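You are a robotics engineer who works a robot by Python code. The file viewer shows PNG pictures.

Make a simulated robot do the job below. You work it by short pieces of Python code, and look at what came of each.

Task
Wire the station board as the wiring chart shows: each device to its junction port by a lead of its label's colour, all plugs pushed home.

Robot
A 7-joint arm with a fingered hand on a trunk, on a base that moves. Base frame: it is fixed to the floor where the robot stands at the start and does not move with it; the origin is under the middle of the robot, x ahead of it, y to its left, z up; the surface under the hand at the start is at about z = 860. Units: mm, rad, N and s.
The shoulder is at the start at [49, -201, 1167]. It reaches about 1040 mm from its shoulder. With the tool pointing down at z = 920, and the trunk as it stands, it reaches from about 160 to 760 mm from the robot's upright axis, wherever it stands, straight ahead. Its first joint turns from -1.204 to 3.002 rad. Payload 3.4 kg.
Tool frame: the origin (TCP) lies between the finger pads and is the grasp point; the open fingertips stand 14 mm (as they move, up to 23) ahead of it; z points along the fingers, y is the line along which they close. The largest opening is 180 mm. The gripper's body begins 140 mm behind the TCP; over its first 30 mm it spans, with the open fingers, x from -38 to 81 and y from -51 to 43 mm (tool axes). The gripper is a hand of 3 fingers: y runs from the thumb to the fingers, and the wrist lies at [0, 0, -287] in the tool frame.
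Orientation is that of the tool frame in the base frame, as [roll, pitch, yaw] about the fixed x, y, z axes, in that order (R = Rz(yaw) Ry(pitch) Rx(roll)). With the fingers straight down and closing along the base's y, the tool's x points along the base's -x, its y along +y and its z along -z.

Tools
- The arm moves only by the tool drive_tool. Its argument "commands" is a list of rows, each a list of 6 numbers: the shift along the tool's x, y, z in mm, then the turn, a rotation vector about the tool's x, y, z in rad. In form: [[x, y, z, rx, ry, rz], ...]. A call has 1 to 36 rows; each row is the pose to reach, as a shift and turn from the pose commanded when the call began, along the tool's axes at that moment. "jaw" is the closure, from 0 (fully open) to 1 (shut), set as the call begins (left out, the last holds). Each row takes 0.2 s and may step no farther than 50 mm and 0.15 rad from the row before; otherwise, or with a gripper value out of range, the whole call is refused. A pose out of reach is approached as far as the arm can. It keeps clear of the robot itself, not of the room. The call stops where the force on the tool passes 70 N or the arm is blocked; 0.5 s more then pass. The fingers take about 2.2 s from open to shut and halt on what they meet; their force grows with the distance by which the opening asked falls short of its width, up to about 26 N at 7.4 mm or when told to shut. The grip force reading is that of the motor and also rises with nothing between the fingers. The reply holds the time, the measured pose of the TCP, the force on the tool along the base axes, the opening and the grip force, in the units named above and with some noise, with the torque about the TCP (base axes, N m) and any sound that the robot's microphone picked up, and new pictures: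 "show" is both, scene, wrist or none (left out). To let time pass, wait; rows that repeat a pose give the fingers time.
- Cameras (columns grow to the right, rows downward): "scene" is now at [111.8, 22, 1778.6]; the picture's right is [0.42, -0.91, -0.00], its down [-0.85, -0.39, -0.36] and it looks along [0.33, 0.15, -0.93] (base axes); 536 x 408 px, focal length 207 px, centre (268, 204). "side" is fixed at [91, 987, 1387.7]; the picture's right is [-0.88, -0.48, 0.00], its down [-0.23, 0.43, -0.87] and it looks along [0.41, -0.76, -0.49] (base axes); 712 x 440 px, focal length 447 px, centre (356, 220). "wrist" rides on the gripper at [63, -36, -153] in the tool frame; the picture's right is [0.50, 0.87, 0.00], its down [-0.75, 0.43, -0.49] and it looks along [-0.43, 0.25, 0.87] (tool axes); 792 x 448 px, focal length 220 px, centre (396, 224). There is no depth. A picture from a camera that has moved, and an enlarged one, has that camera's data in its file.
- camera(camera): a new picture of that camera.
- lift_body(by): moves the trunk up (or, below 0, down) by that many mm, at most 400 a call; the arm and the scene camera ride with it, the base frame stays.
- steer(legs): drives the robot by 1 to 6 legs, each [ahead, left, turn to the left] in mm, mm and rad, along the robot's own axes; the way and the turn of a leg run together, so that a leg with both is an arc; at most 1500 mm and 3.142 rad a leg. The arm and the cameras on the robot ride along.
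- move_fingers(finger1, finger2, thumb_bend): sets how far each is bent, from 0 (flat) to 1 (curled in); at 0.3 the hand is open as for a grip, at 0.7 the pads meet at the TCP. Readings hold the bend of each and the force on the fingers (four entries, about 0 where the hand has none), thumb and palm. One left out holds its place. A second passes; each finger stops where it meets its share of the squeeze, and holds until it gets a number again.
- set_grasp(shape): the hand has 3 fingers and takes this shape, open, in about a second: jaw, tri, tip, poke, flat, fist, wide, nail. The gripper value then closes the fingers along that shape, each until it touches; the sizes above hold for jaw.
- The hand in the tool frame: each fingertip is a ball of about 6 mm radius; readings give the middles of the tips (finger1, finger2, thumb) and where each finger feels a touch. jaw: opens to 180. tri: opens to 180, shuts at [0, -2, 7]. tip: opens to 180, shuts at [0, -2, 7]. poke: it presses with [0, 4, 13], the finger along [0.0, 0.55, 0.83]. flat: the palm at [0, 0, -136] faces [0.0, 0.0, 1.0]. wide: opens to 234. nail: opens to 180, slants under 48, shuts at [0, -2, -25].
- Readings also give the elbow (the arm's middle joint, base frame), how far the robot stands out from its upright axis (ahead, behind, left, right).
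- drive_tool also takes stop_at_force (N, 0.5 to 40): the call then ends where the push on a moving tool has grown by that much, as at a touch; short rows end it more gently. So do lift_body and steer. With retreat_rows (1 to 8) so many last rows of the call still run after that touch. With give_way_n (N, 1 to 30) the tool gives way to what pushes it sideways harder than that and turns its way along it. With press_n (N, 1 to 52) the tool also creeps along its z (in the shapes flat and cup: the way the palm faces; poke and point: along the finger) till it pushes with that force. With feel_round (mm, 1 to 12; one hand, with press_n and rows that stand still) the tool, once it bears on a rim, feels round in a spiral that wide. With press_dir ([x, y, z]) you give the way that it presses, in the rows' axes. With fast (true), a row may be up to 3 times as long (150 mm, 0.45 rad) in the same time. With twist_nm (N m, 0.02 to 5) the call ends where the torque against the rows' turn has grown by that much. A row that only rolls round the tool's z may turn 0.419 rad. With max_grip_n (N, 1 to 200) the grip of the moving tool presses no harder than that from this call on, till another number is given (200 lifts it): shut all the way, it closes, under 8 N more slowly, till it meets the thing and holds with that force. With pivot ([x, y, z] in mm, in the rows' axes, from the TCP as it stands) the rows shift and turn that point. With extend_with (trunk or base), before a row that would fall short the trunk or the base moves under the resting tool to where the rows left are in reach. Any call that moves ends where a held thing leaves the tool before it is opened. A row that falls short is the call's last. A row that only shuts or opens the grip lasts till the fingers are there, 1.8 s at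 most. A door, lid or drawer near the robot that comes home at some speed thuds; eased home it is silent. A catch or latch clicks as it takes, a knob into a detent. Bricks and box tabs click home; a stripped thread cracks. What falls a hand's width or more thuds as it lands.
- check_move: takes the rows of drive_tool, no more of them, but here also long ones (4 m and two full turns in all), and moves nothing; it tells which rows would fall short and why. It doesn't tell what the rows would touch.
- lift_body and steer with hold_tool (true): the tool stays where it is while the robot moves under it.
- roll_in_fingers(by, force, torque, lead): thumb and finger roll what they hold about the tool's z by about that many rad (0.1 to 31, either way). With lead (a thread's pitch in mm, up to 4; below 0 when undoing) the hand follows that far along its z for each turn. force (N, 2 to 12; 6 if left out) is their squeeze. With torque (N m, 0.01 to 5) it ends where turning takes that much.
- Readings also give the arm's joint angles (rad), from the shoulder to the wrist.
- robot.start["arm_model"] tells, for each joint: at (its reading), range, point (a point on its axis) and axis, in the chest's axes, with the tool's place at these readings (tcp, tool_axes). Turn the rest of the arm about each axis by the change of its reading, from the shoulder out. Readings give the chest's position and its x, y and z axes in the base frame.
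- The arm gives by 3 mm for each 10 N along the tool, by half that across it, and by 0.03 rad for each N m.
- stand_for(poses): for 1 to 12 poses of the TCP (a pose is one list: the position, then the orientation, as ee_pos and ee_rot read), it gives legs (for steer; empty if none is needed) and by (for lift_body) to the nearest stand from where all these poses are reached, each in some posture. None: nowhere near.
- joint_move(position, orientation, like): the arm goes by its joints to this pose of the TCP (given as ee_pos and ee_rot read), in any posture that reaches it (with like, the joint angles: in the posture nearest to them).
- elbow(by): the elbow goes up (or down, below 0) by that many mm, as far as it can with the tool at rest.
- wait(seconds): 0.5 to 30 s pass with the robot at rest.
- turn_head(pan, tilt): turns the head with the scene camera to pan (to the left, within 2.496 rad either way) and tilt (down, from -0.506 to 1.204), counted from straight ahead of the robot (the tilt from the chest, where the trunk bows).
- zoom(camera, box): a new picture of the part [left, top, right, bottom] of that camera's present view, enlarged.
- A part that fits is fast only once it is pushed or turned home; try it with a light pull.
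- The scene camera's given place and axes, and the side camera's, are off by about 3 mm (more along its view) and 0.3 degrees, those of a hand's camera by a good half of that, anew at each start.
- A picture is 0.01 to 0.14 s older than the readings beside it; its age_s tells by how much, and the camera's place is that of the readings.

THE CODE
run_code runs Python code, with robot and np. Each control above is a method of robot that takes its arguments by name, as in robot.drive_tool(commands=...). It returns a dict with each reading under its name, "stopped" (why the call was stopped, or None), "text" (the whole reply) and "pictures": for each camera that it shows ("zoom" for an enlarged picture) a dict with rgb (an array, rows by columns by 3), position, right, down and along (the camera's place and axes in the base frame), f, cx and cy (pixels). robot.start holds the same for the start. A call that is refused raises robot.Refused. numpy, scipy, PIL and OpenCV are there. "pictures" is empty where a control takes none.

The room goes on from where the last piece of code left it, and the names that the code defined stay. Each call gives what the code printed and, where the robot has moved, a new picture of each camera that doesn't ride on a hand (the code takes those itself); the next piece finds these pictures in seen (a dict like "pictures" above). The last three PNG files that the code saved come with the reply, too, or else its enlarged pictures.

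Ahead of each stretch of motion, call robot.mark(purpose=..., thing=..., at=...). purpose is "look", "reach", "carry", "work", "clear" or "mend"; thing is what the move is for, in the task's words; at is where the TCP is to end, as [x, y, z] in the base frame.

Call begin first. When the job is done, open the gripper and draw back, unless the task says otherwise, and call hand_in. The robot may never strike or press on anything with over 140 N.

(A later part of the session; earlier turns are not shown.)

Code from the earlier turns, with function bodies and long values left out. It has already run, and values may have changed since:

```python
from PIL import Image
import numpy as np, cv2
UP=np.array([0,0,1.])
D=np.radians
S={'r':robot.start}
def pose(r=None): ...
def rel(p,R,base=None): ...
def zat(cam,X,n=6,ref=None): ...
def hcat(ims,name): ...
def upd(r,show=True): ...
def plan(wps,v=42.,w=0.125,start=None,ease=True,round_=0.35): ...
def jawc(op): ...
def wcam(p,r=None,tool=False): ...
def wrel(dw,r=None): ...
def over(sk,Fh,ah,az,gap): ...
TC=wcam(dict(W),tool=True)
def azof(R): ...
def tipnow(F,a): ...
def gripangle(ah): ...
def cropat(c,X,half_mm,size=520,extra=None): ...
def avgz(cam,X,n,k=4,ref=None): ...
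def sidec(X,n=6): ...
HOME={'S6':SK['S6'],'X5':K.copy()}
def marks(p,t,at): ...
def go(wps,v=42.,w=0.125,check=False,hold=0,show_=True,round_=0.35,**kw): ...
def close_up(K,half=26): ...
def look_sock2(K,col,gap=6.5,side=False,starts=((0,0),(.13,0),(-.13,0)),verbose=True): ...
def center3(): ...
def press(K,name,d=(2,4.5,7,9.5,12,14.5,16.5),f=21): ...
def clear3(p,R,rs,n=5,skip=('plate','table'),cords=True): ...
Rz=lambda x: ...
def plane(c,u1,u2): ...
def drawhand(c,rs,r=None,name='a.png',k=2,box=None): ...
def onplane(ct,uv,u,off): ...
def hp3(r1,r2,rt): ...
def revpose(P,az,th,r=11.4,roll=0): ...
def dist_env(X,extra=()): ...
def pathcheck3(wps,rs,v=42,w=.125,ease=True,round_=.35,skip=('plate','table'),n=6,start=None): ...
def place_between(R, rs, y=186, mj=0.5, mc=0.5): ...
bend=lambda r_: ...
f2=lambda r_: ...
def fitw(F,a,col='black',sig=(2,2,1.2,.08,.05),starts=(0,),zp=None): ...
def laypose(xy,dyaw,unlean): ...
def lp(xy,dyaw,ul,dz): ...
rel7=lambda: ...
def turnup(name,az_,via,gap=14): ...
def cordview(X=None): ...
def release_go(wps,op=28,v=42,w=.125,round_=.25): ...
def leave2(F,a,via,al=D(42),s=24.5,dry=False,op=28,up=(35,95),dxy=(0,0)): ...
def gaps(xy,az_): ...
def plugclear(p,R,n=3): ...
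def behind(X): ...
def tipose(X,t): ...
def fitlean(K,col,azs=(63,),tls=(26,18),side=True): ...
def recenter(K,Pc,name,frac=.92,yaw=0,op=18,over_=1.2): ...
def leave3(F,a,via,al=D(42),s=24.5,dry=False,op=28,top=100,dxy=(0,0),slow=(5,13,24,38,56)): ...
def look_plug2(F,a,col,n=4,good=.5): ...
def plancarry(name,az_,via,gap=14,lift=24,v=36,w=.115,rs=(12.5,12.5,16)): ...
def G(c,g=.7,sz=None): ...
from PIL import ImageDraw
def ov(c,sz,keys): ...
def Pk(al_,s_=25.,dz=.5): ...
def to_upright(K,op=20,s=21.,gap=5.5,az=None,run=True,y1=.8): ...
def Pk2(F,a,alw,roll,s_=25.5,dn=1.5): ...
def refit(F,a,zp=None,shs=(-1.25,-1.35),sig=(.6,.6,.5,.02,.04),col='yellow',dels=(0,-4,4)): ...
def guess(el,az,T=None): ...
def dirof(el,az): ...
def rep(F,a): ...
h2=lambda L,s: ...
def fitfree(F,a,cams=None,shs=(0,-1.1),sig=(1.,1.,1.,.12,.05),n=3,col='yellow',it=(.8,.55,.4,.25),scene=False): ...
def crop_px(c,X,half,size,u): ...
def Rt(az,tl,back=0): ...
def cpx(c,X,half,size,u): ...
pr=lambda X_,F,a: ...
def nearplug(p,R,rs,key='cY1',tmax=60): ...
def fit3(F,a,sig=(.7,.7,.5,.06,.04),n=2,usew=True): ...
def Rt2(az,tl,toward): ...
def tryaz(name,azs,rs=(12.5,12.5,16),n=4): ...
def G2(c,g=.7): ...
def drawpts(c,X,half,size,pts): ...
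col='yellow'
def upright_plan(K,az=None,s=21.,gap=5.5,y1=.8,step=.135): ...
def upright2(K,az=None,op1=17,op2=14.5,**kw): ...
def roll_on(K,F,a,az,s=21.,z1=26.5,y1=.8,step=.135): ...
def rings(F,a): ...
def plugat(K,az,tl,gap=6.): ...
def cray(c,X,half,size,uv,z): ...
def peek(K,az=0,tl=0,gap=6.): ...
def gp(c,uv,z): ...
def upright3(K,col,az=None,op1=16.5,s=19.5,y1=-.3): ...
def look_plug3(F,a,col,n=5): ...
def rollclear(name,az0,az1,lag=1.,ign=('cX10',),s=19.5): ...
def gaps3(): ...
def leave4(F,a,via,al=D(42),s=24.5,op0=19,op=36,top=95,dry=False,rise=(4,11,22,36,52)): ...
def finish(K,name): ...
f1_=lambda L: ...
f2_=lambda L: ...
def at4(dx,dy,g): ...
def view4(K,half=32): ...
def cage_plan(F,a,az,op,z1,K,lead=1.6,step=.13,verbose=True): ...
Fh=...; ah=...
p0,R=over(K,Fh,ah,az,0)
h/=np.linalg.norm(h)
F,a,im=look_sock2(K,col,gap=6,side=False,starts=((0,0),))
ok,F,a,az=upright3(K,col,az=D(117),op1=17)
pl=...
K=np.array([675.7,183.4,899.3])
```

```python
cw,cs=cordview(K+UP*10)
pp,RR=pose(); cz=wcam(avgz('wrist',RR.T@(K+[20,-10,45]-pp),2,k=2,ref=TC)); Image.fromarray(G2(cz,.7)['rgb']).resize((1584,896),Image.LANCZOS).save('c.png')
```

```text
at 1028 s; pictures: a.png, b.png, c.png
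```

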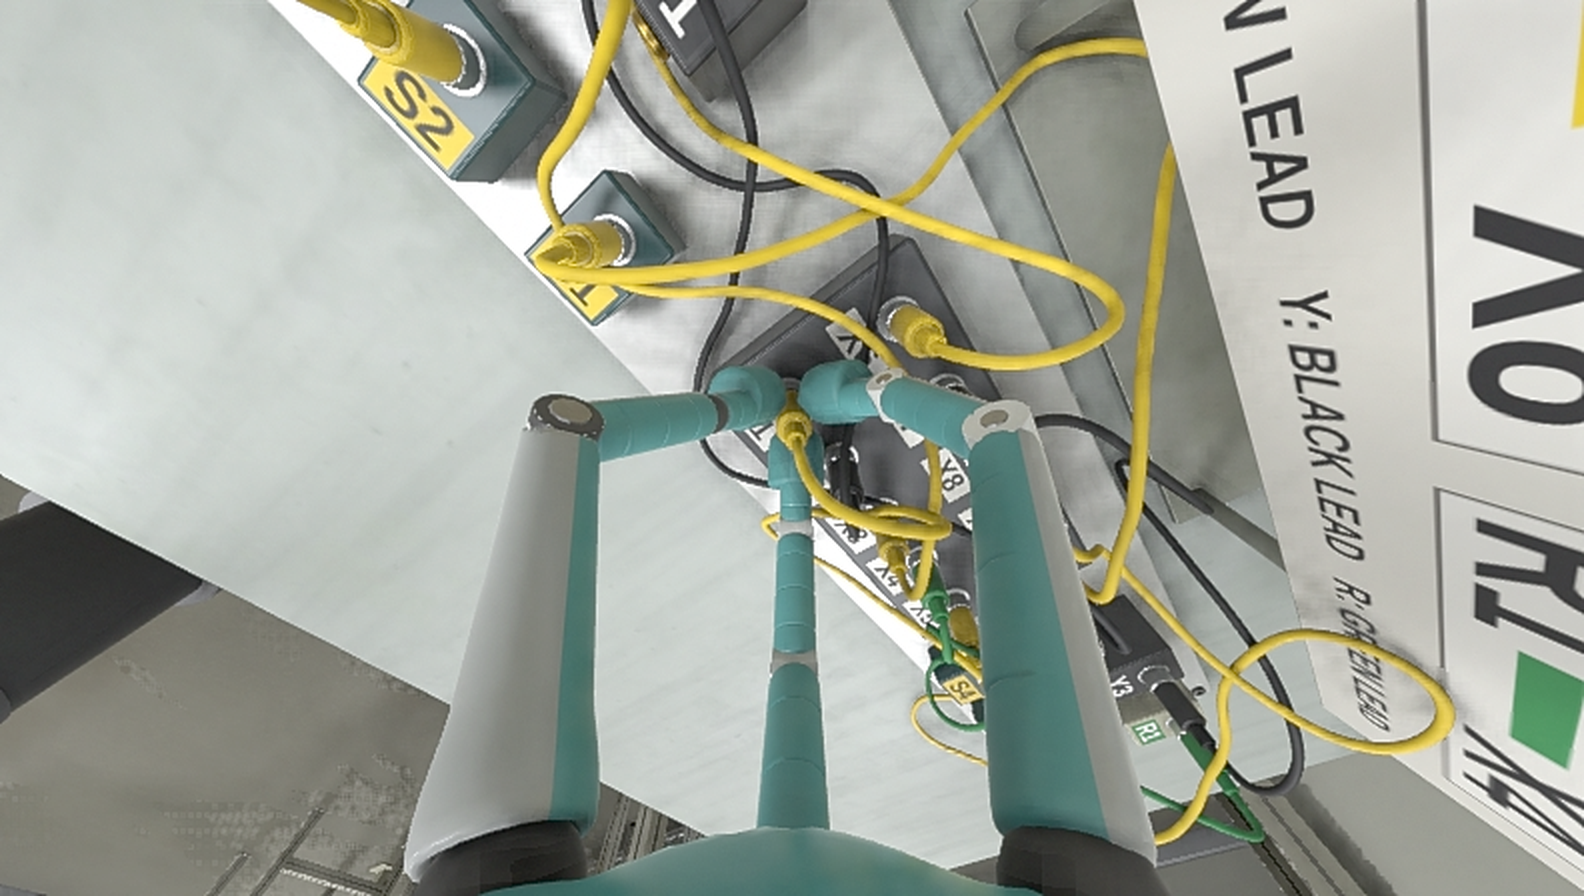

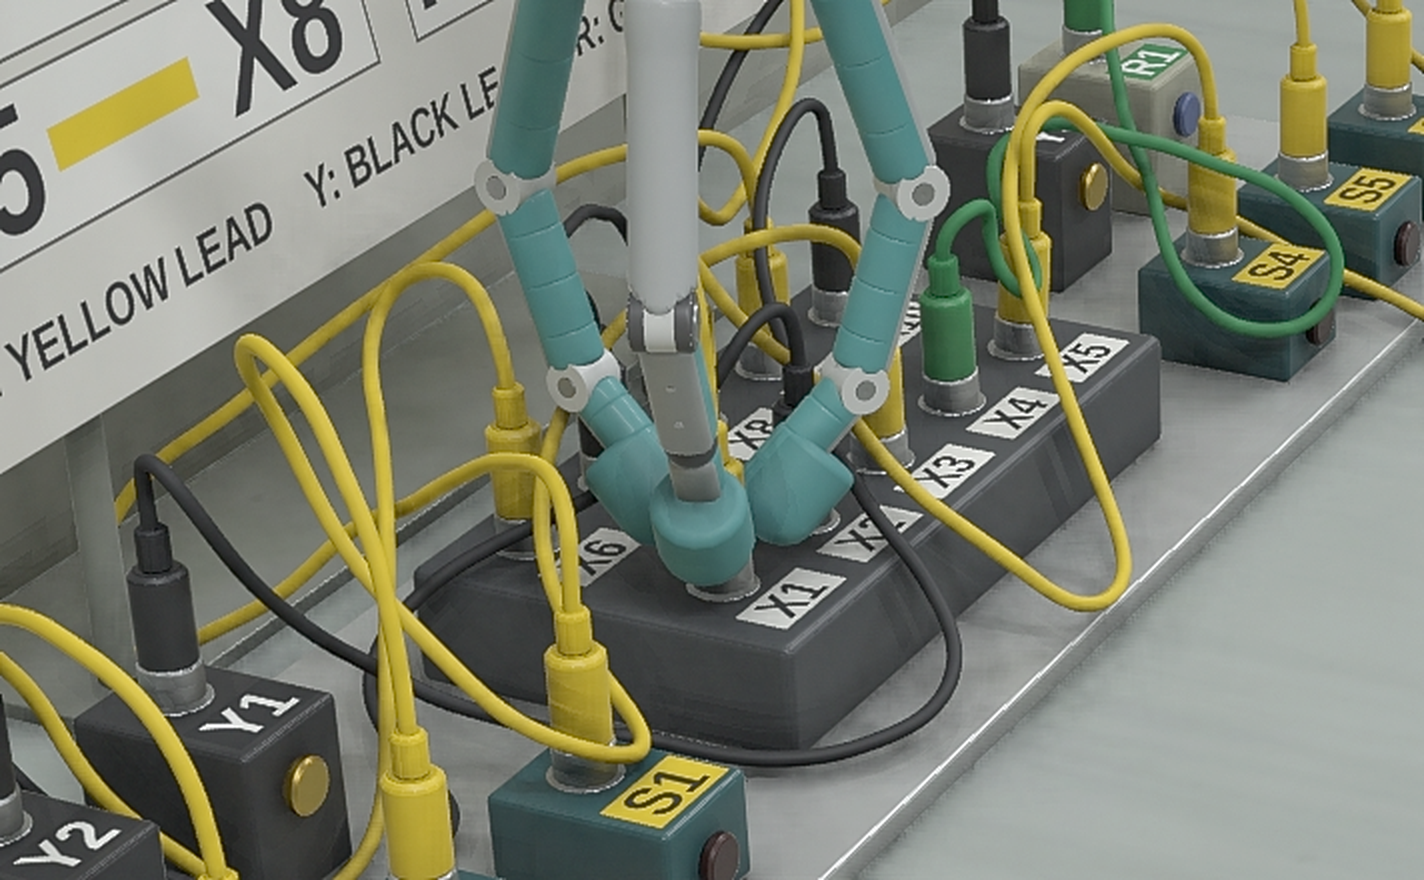

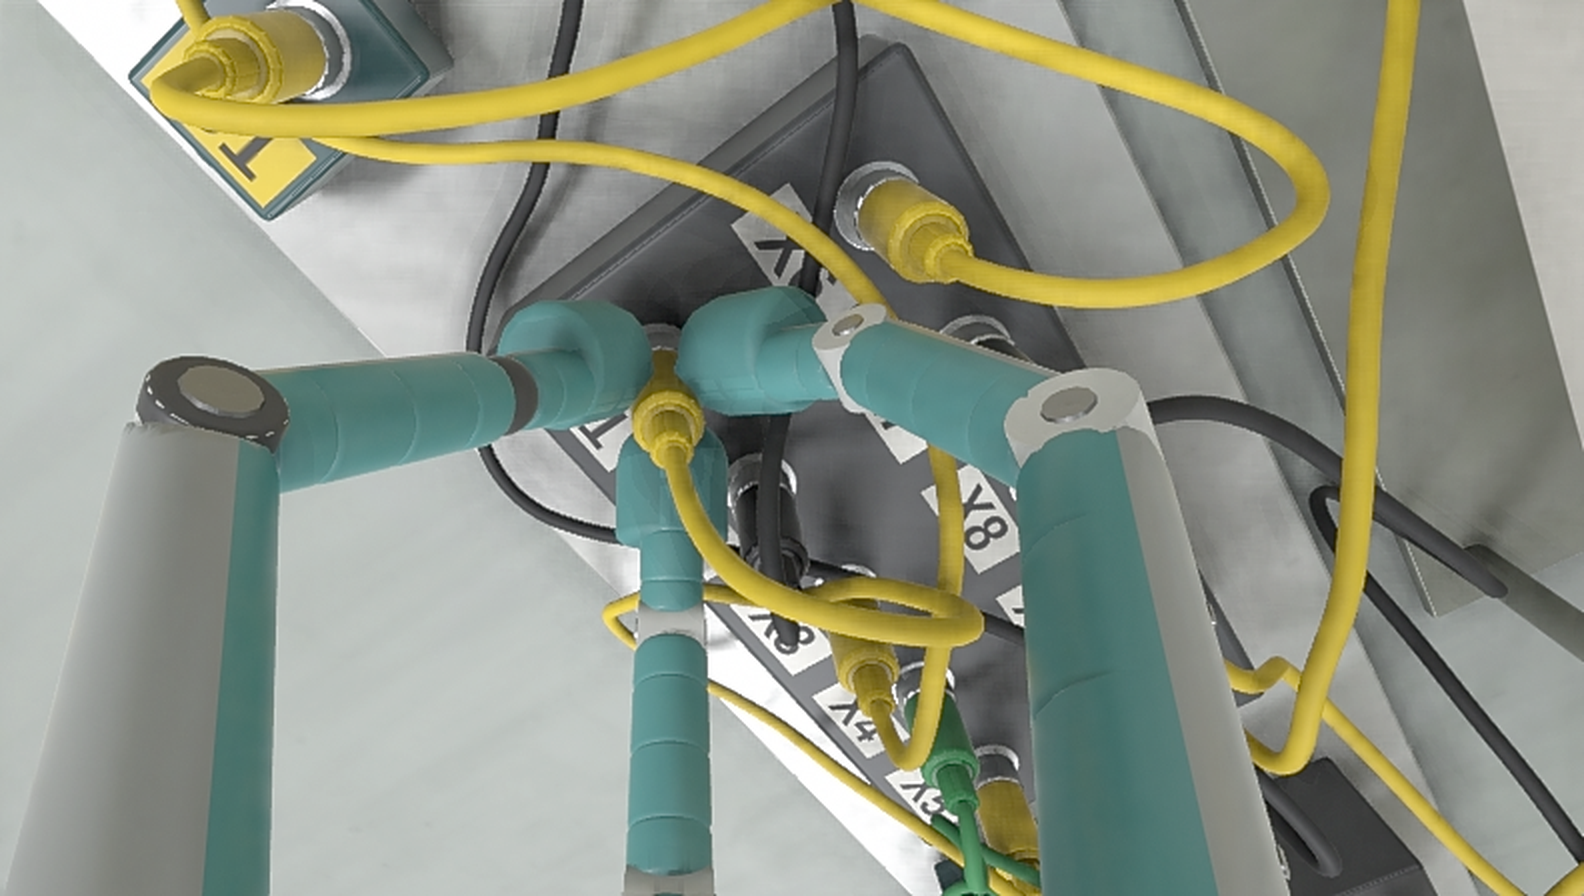

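```python
pp,RR=pose(); Fz=max(S['r']['force'][2],0); off=UP*.62*Fz*(Fz>2)
print(pp,Fz,RR)
marks('clear','the last plug in X1',pp+UP*125)
first=[(pp-off*.6,RR),(pp-off*.2,RR)]+[(pp+UP*z_,RR) for z_ in (4,11,22,36,54,76,100,125)]
rows=[[float(x) for x in rel(q+off,Q)] for q,Q in first]
print(robot.check_move(commands=rows)['text'])
r=upd(robot.drive_tool(commands=rows,jaw=jawc(19),max_grip_n=10))
cw,cs=cordview(np.array(HOME['X1'])+UP*30)
```

```text
[676.3 183.  924.1] 17.0 [[ 0.89  0.46  0.01]
 [ 0.46 -0.89  0.  ]
 [ 0.01  0.   -1.  ]]
every row is in reach
fingertips at the last pose, as now bent (base frame): [[685.0, 183.0, 1046.0], [672.0, 174.0, 1046.0], [672.0, 192.0, 1047.0]]
t 1031.0 stop: None | p [678.0, 185.4, 1051.3] F [0.2, -0.2, -0.2] M [-0.01, 0.02, 0.03] open 18.8 grip 0.1 
   ff [0.0, 0.1, 0.1, 0.0, 0.1, 0.0] tips [[14.5, 8.5, 8.4], [-13.5, 8.3, 7.0], [-0.2, -16.0, 7.2]] q [1.674, 0.667, -1.709, 1.73, 1.63, -1.482, 2.154]
   >> ["joints allow a turn about the tool's z of: [0.873, -5.061]", 'stops so far: 1']
at 1031 s; pictures: scene, side, a.png, b.png
```

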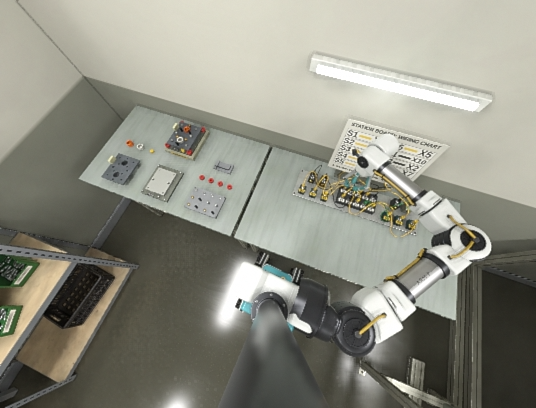

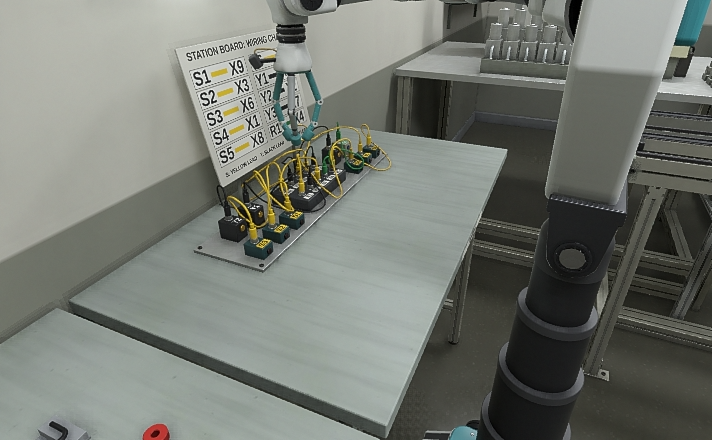

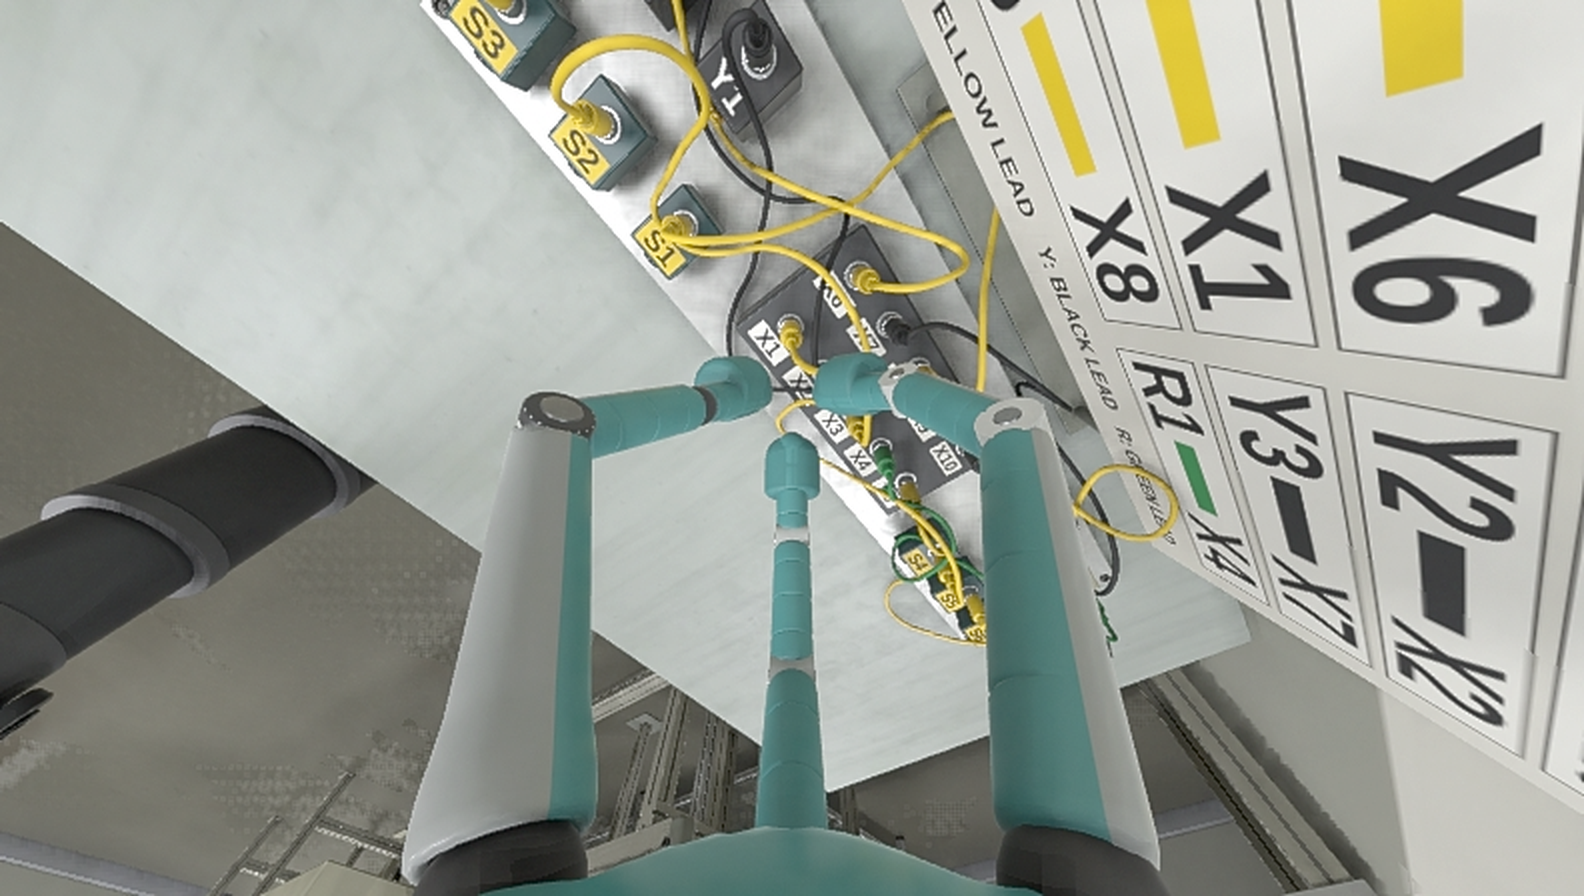

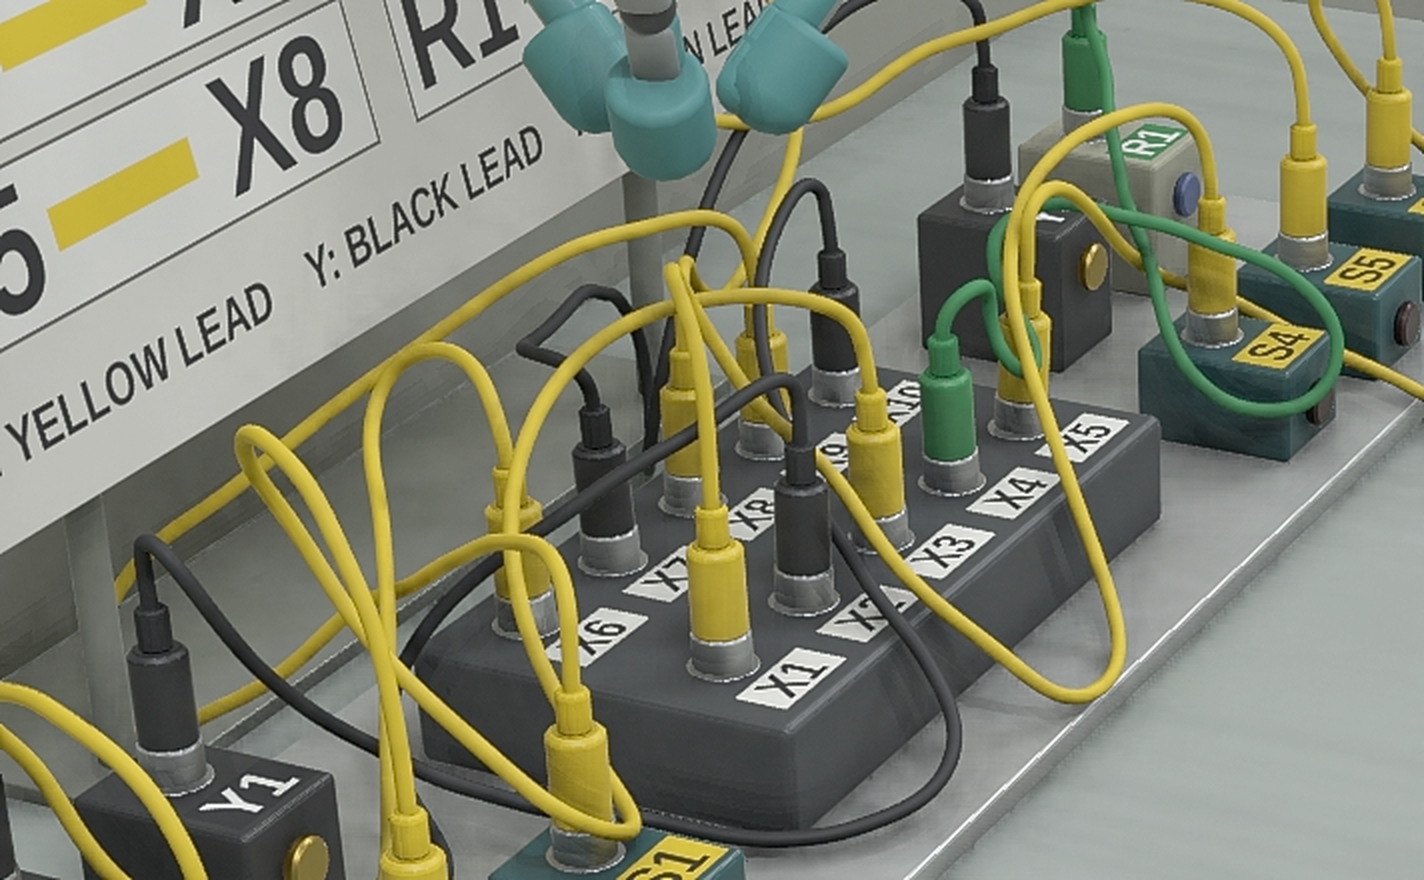

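```python
names=['S1','S2','S3','S4','S5','S6','Y1','Y2','Y3','R1']+['X%d'%i for i in range(1,11)]
def sheet(nm,fn,size=300,half=32):
    W=Image.new('RGB',(size*5,size*2))
    for i,n in enumerate(nm):
        X=np.array(HOME[n],float); c=sidec(X+UP*15,6)
        im=cropat(c,X+UP*18,half,size); ImageDraw.Draw(im).text((4,4),n,fill='red')
        W.paste(im,((i%5)*size,(i//5)*size))
    W.save(fn)
sheet(names[:10],'a.png',size=340); sheet(names[10:],'b.png',size=340)
```

```text
at 1031 s; pictures: a.png, b.png
```

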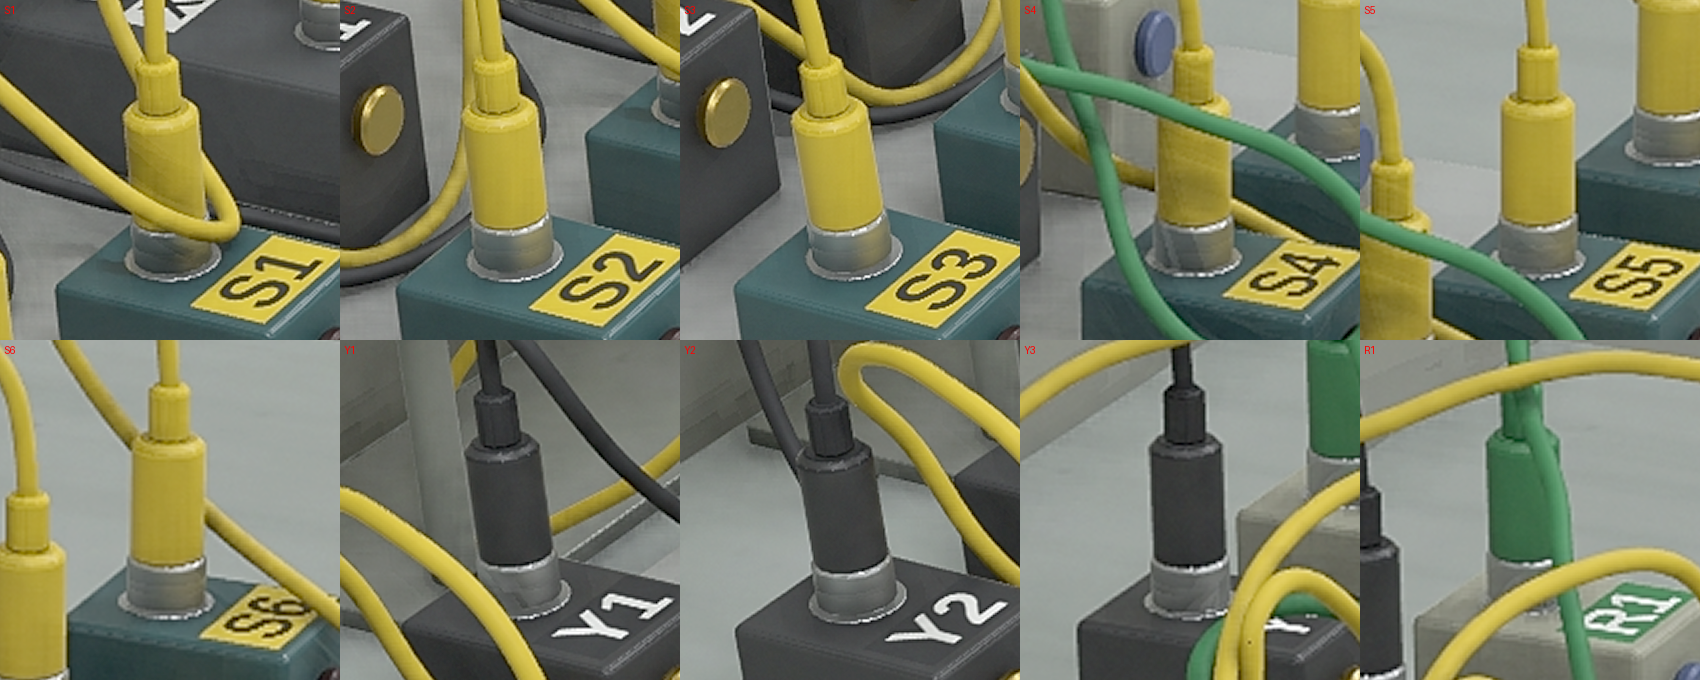

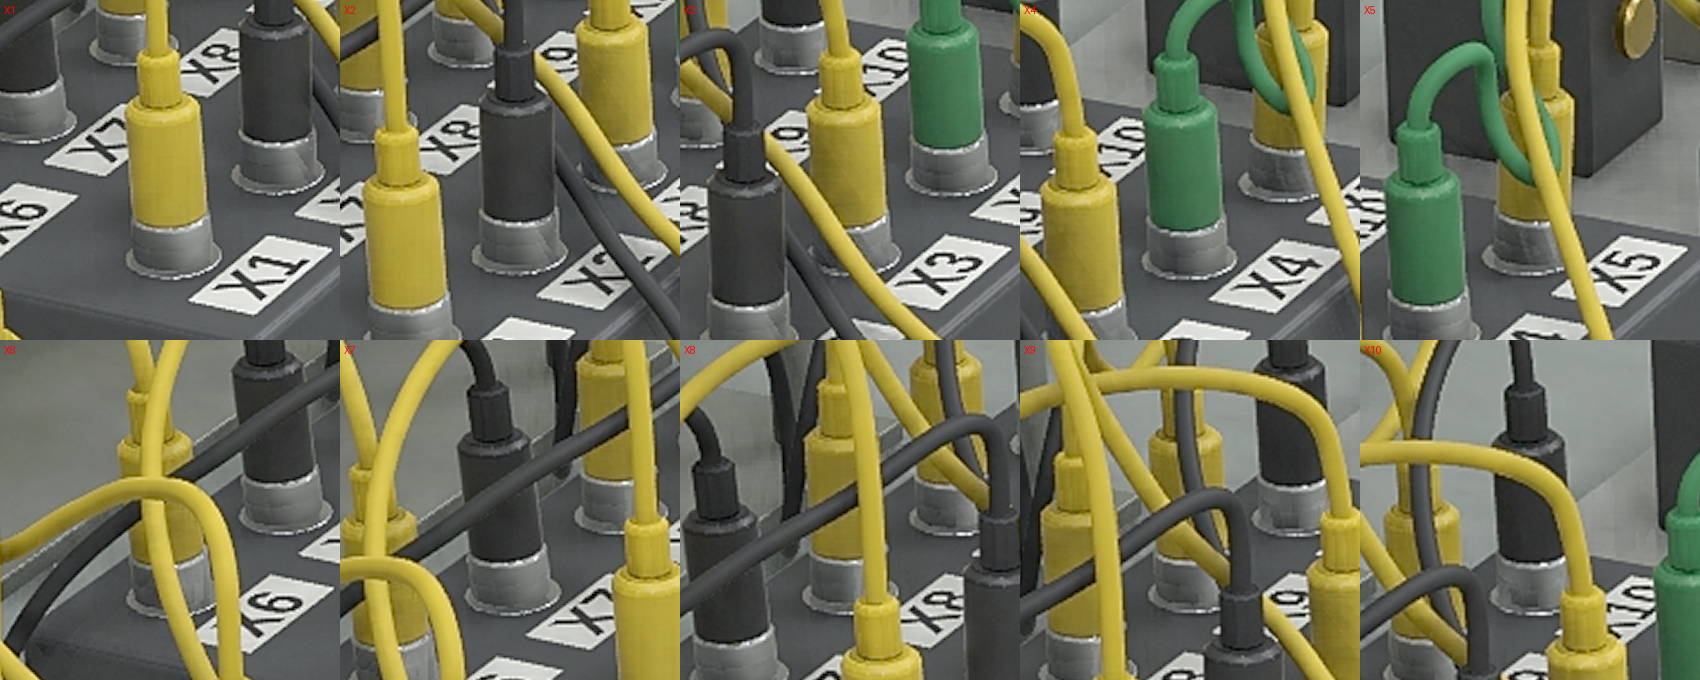

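```python
pp,RR=pose()
tgt=np.array([470,170,1110.])
marks('clear','the wired station board',tgt)
wps=[(pp+np.array([-45,-3,35.]),RR),(tgt,RR)]
r=go(wps,v=30,check=True,jaw=0,hold=2)
cw=wcam(robot.camera(camera='wrist')['pictures']['wrist'])
Image.fromarray((255*(cw['rgb']/255.)**.75).astype(np.uint8)).resize((1584,896),Image.LANCZOS).save('a.png')
cs=sidec(np.array([715,110,950.]),2.6)
Image.fromarray((255*(cs['rgb']/255.)**.7).astype(np.uint8)).resize((1780,1100),Image.LANCZOS).save('b.png')
cc=zat('scene',np.array([715,110,930.]),3.2)
Image.fromarray((255*(cc['rgb']/255.)**.8).astype(np.uint8)).resize((1608,1224),Image.LANCZOS).save('c.png')
```

```text
t 1033.2 stop: None | p [468.3, 170.0, 1109.4] F [0.9, 0.0, 0.4] M [0.01, -0.02, -0.02] open 179.7 grip 0.1 
   ff [0.0, 0.0, 0.1, 0.1, 0.0, 0.1] tips [[84.2, 48.3, 6.9], [-82.7, 47.8, 7.1], [0.1, -97.2, 6.8]] q [1.824, 0.998, -1.662, 2.442, 1.742, -1.546, 2.532]
   >> ['mean force: [-0.66, 0.25, -0.55]', "joints allow a turn about the tool's z of: [0.524, -5.411]", 'stops so far: 1']
at 1033 s; pictures: scene, side, a.png, b.png, c.png
```

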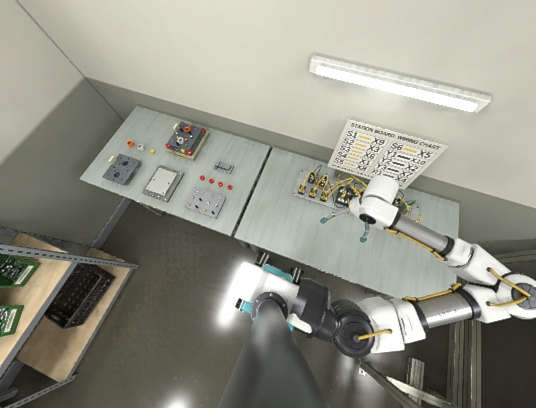

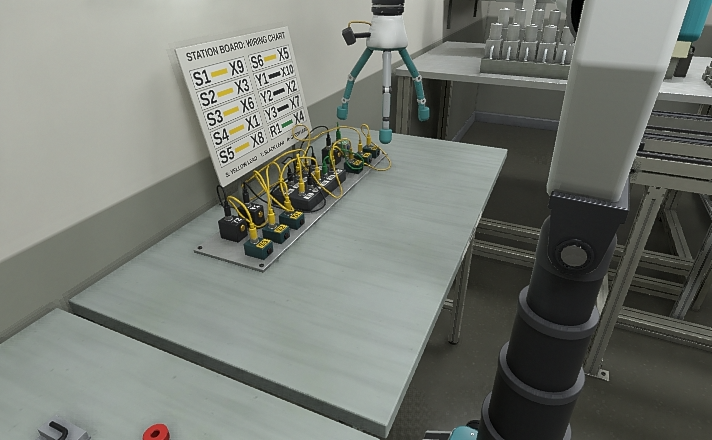

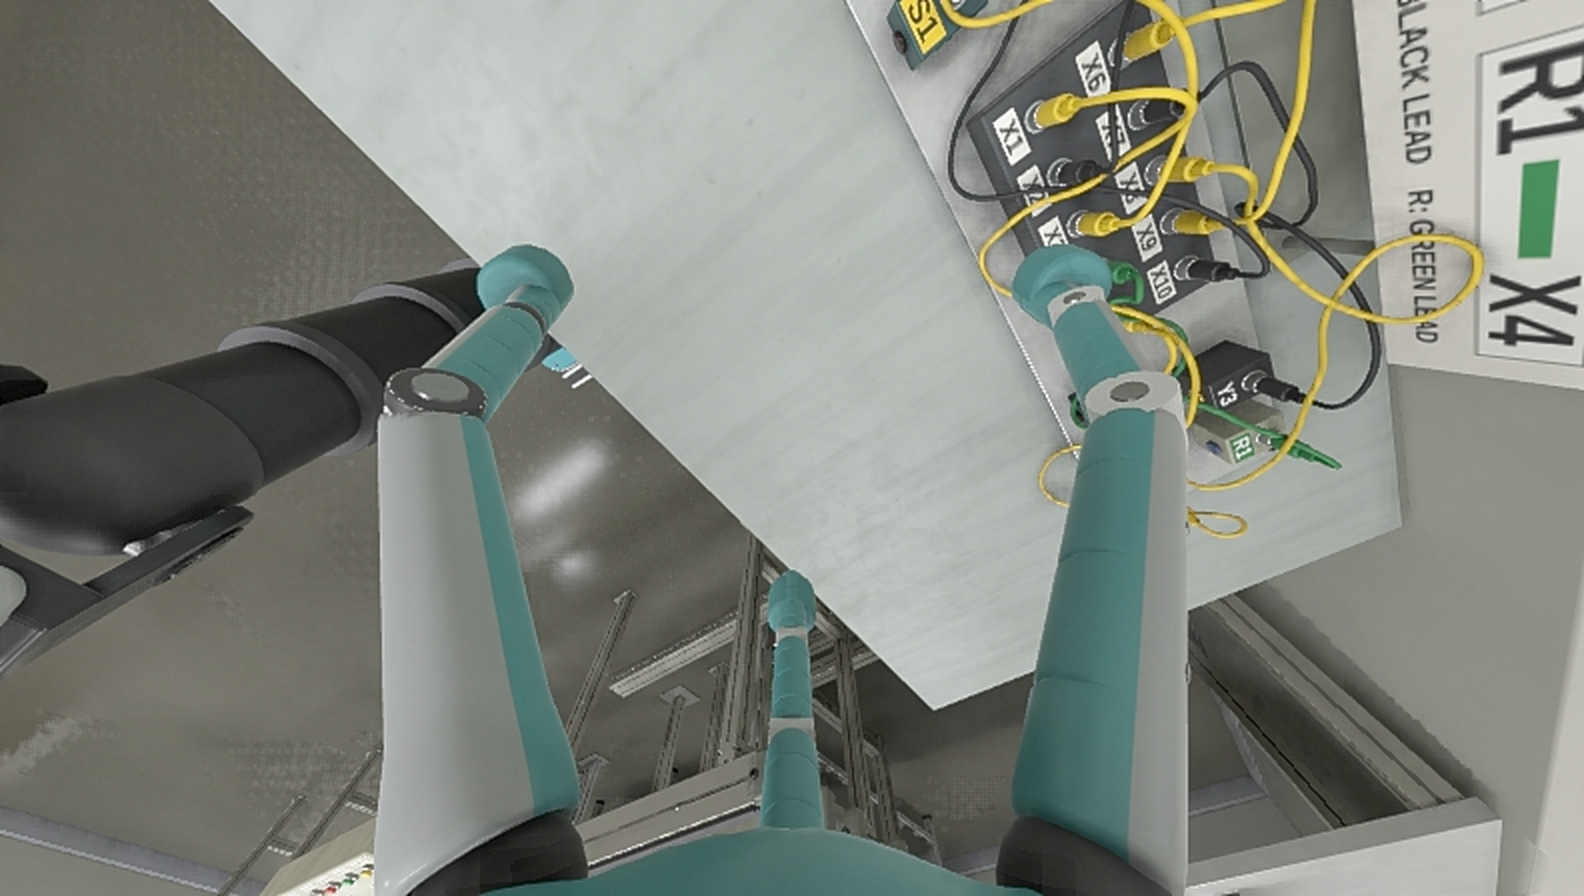

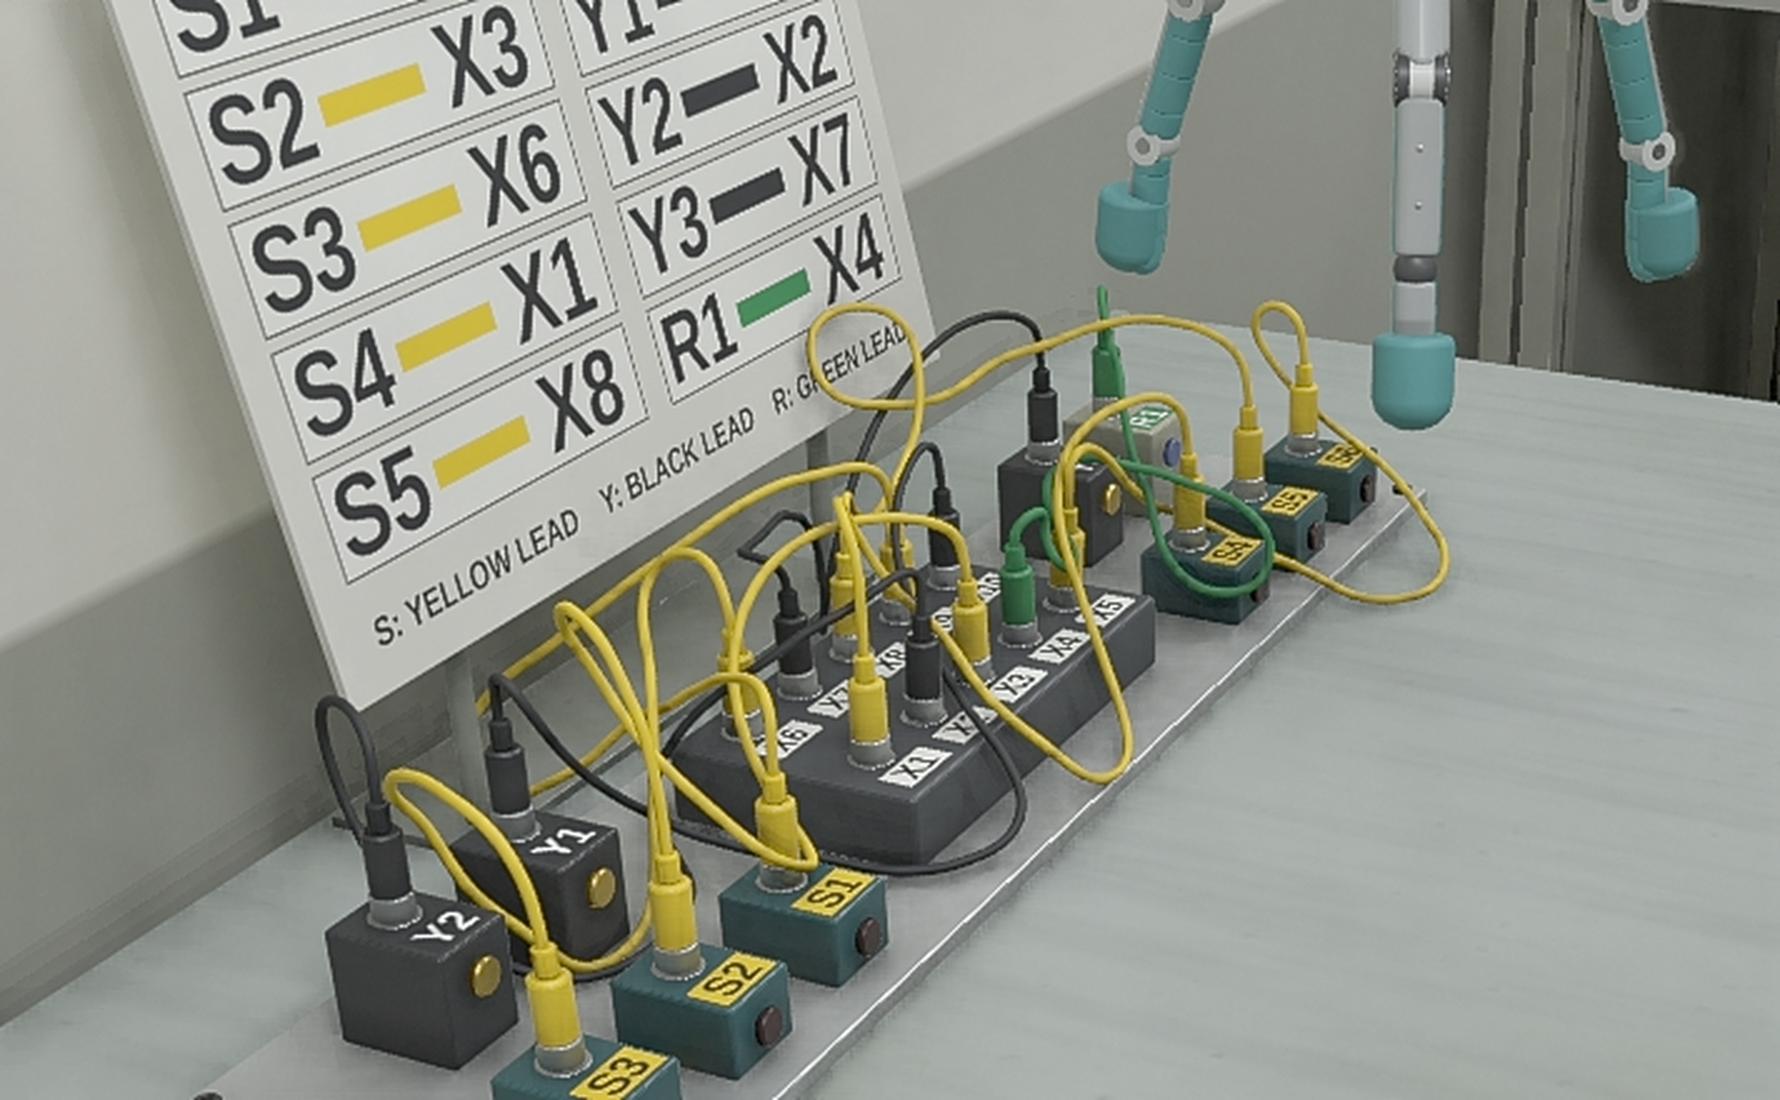

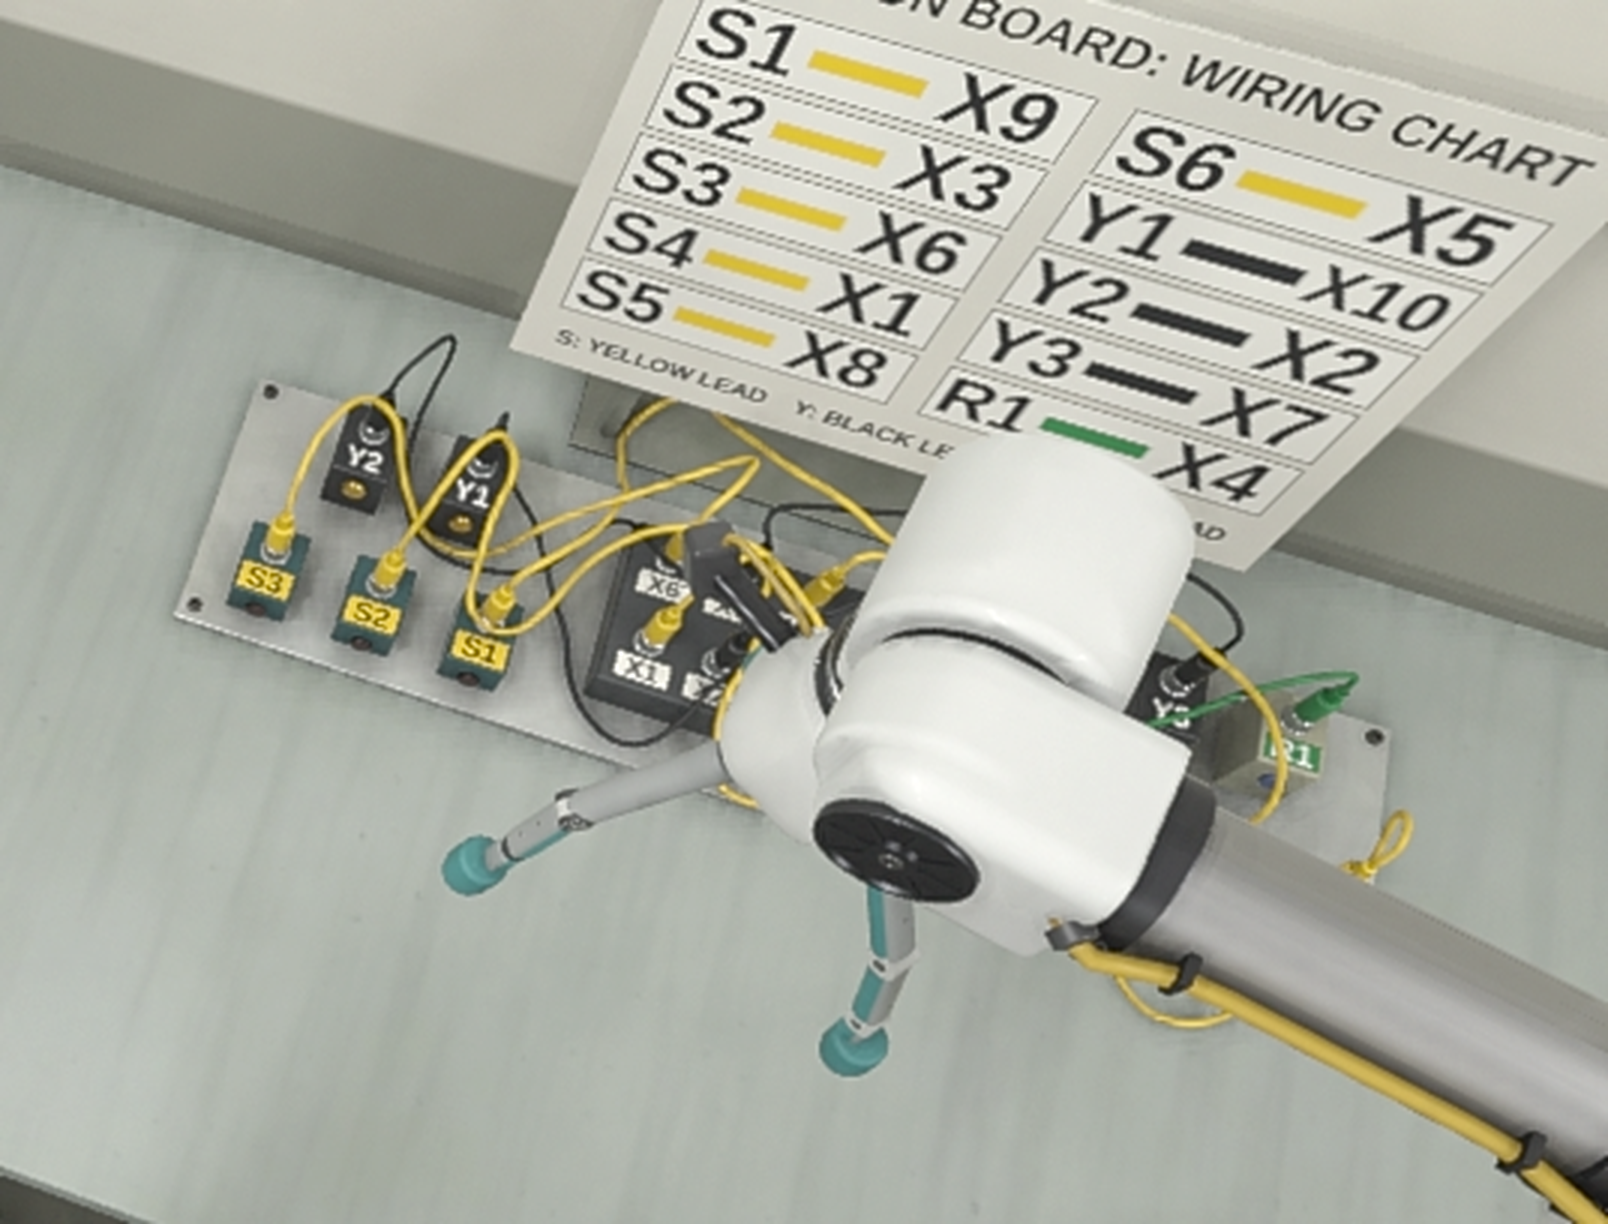

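```python
sheet(names[:10],'a.png',size=340); sheet(names[10:],'b.png',size=340)
```

```text
at 1033 s; pictures: a.png, b.png
```

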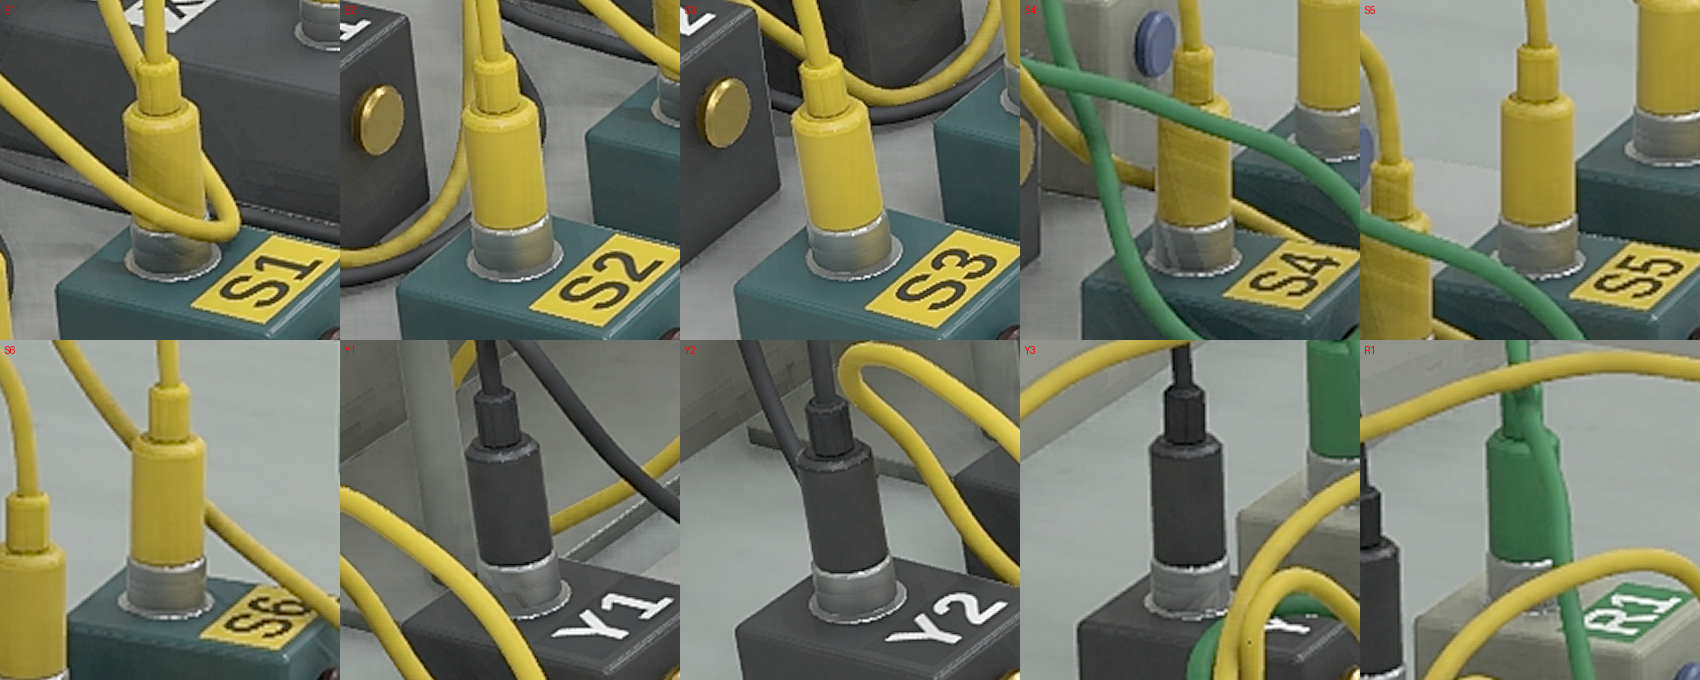

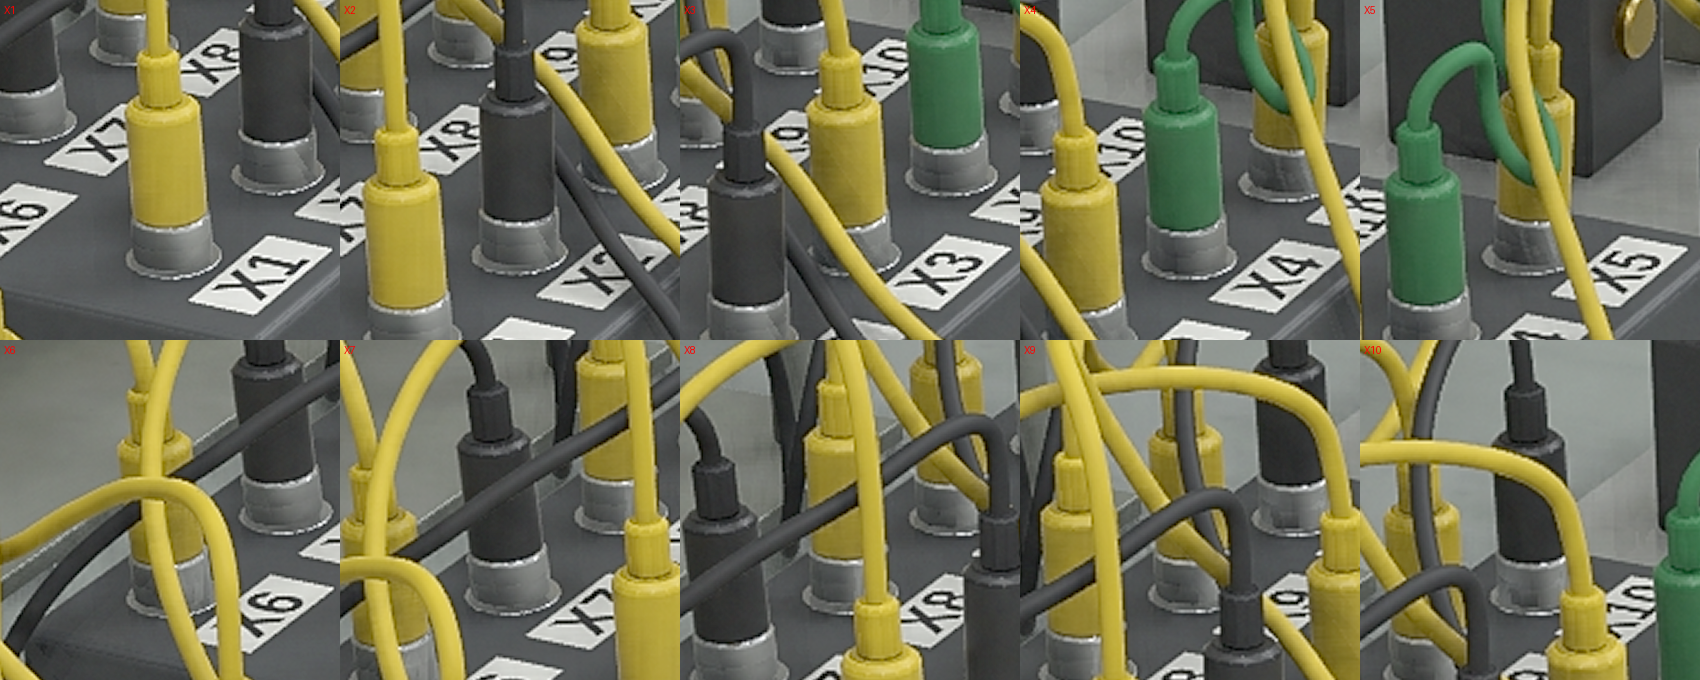

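Request:
hand_in()

```text
Handed in.
```

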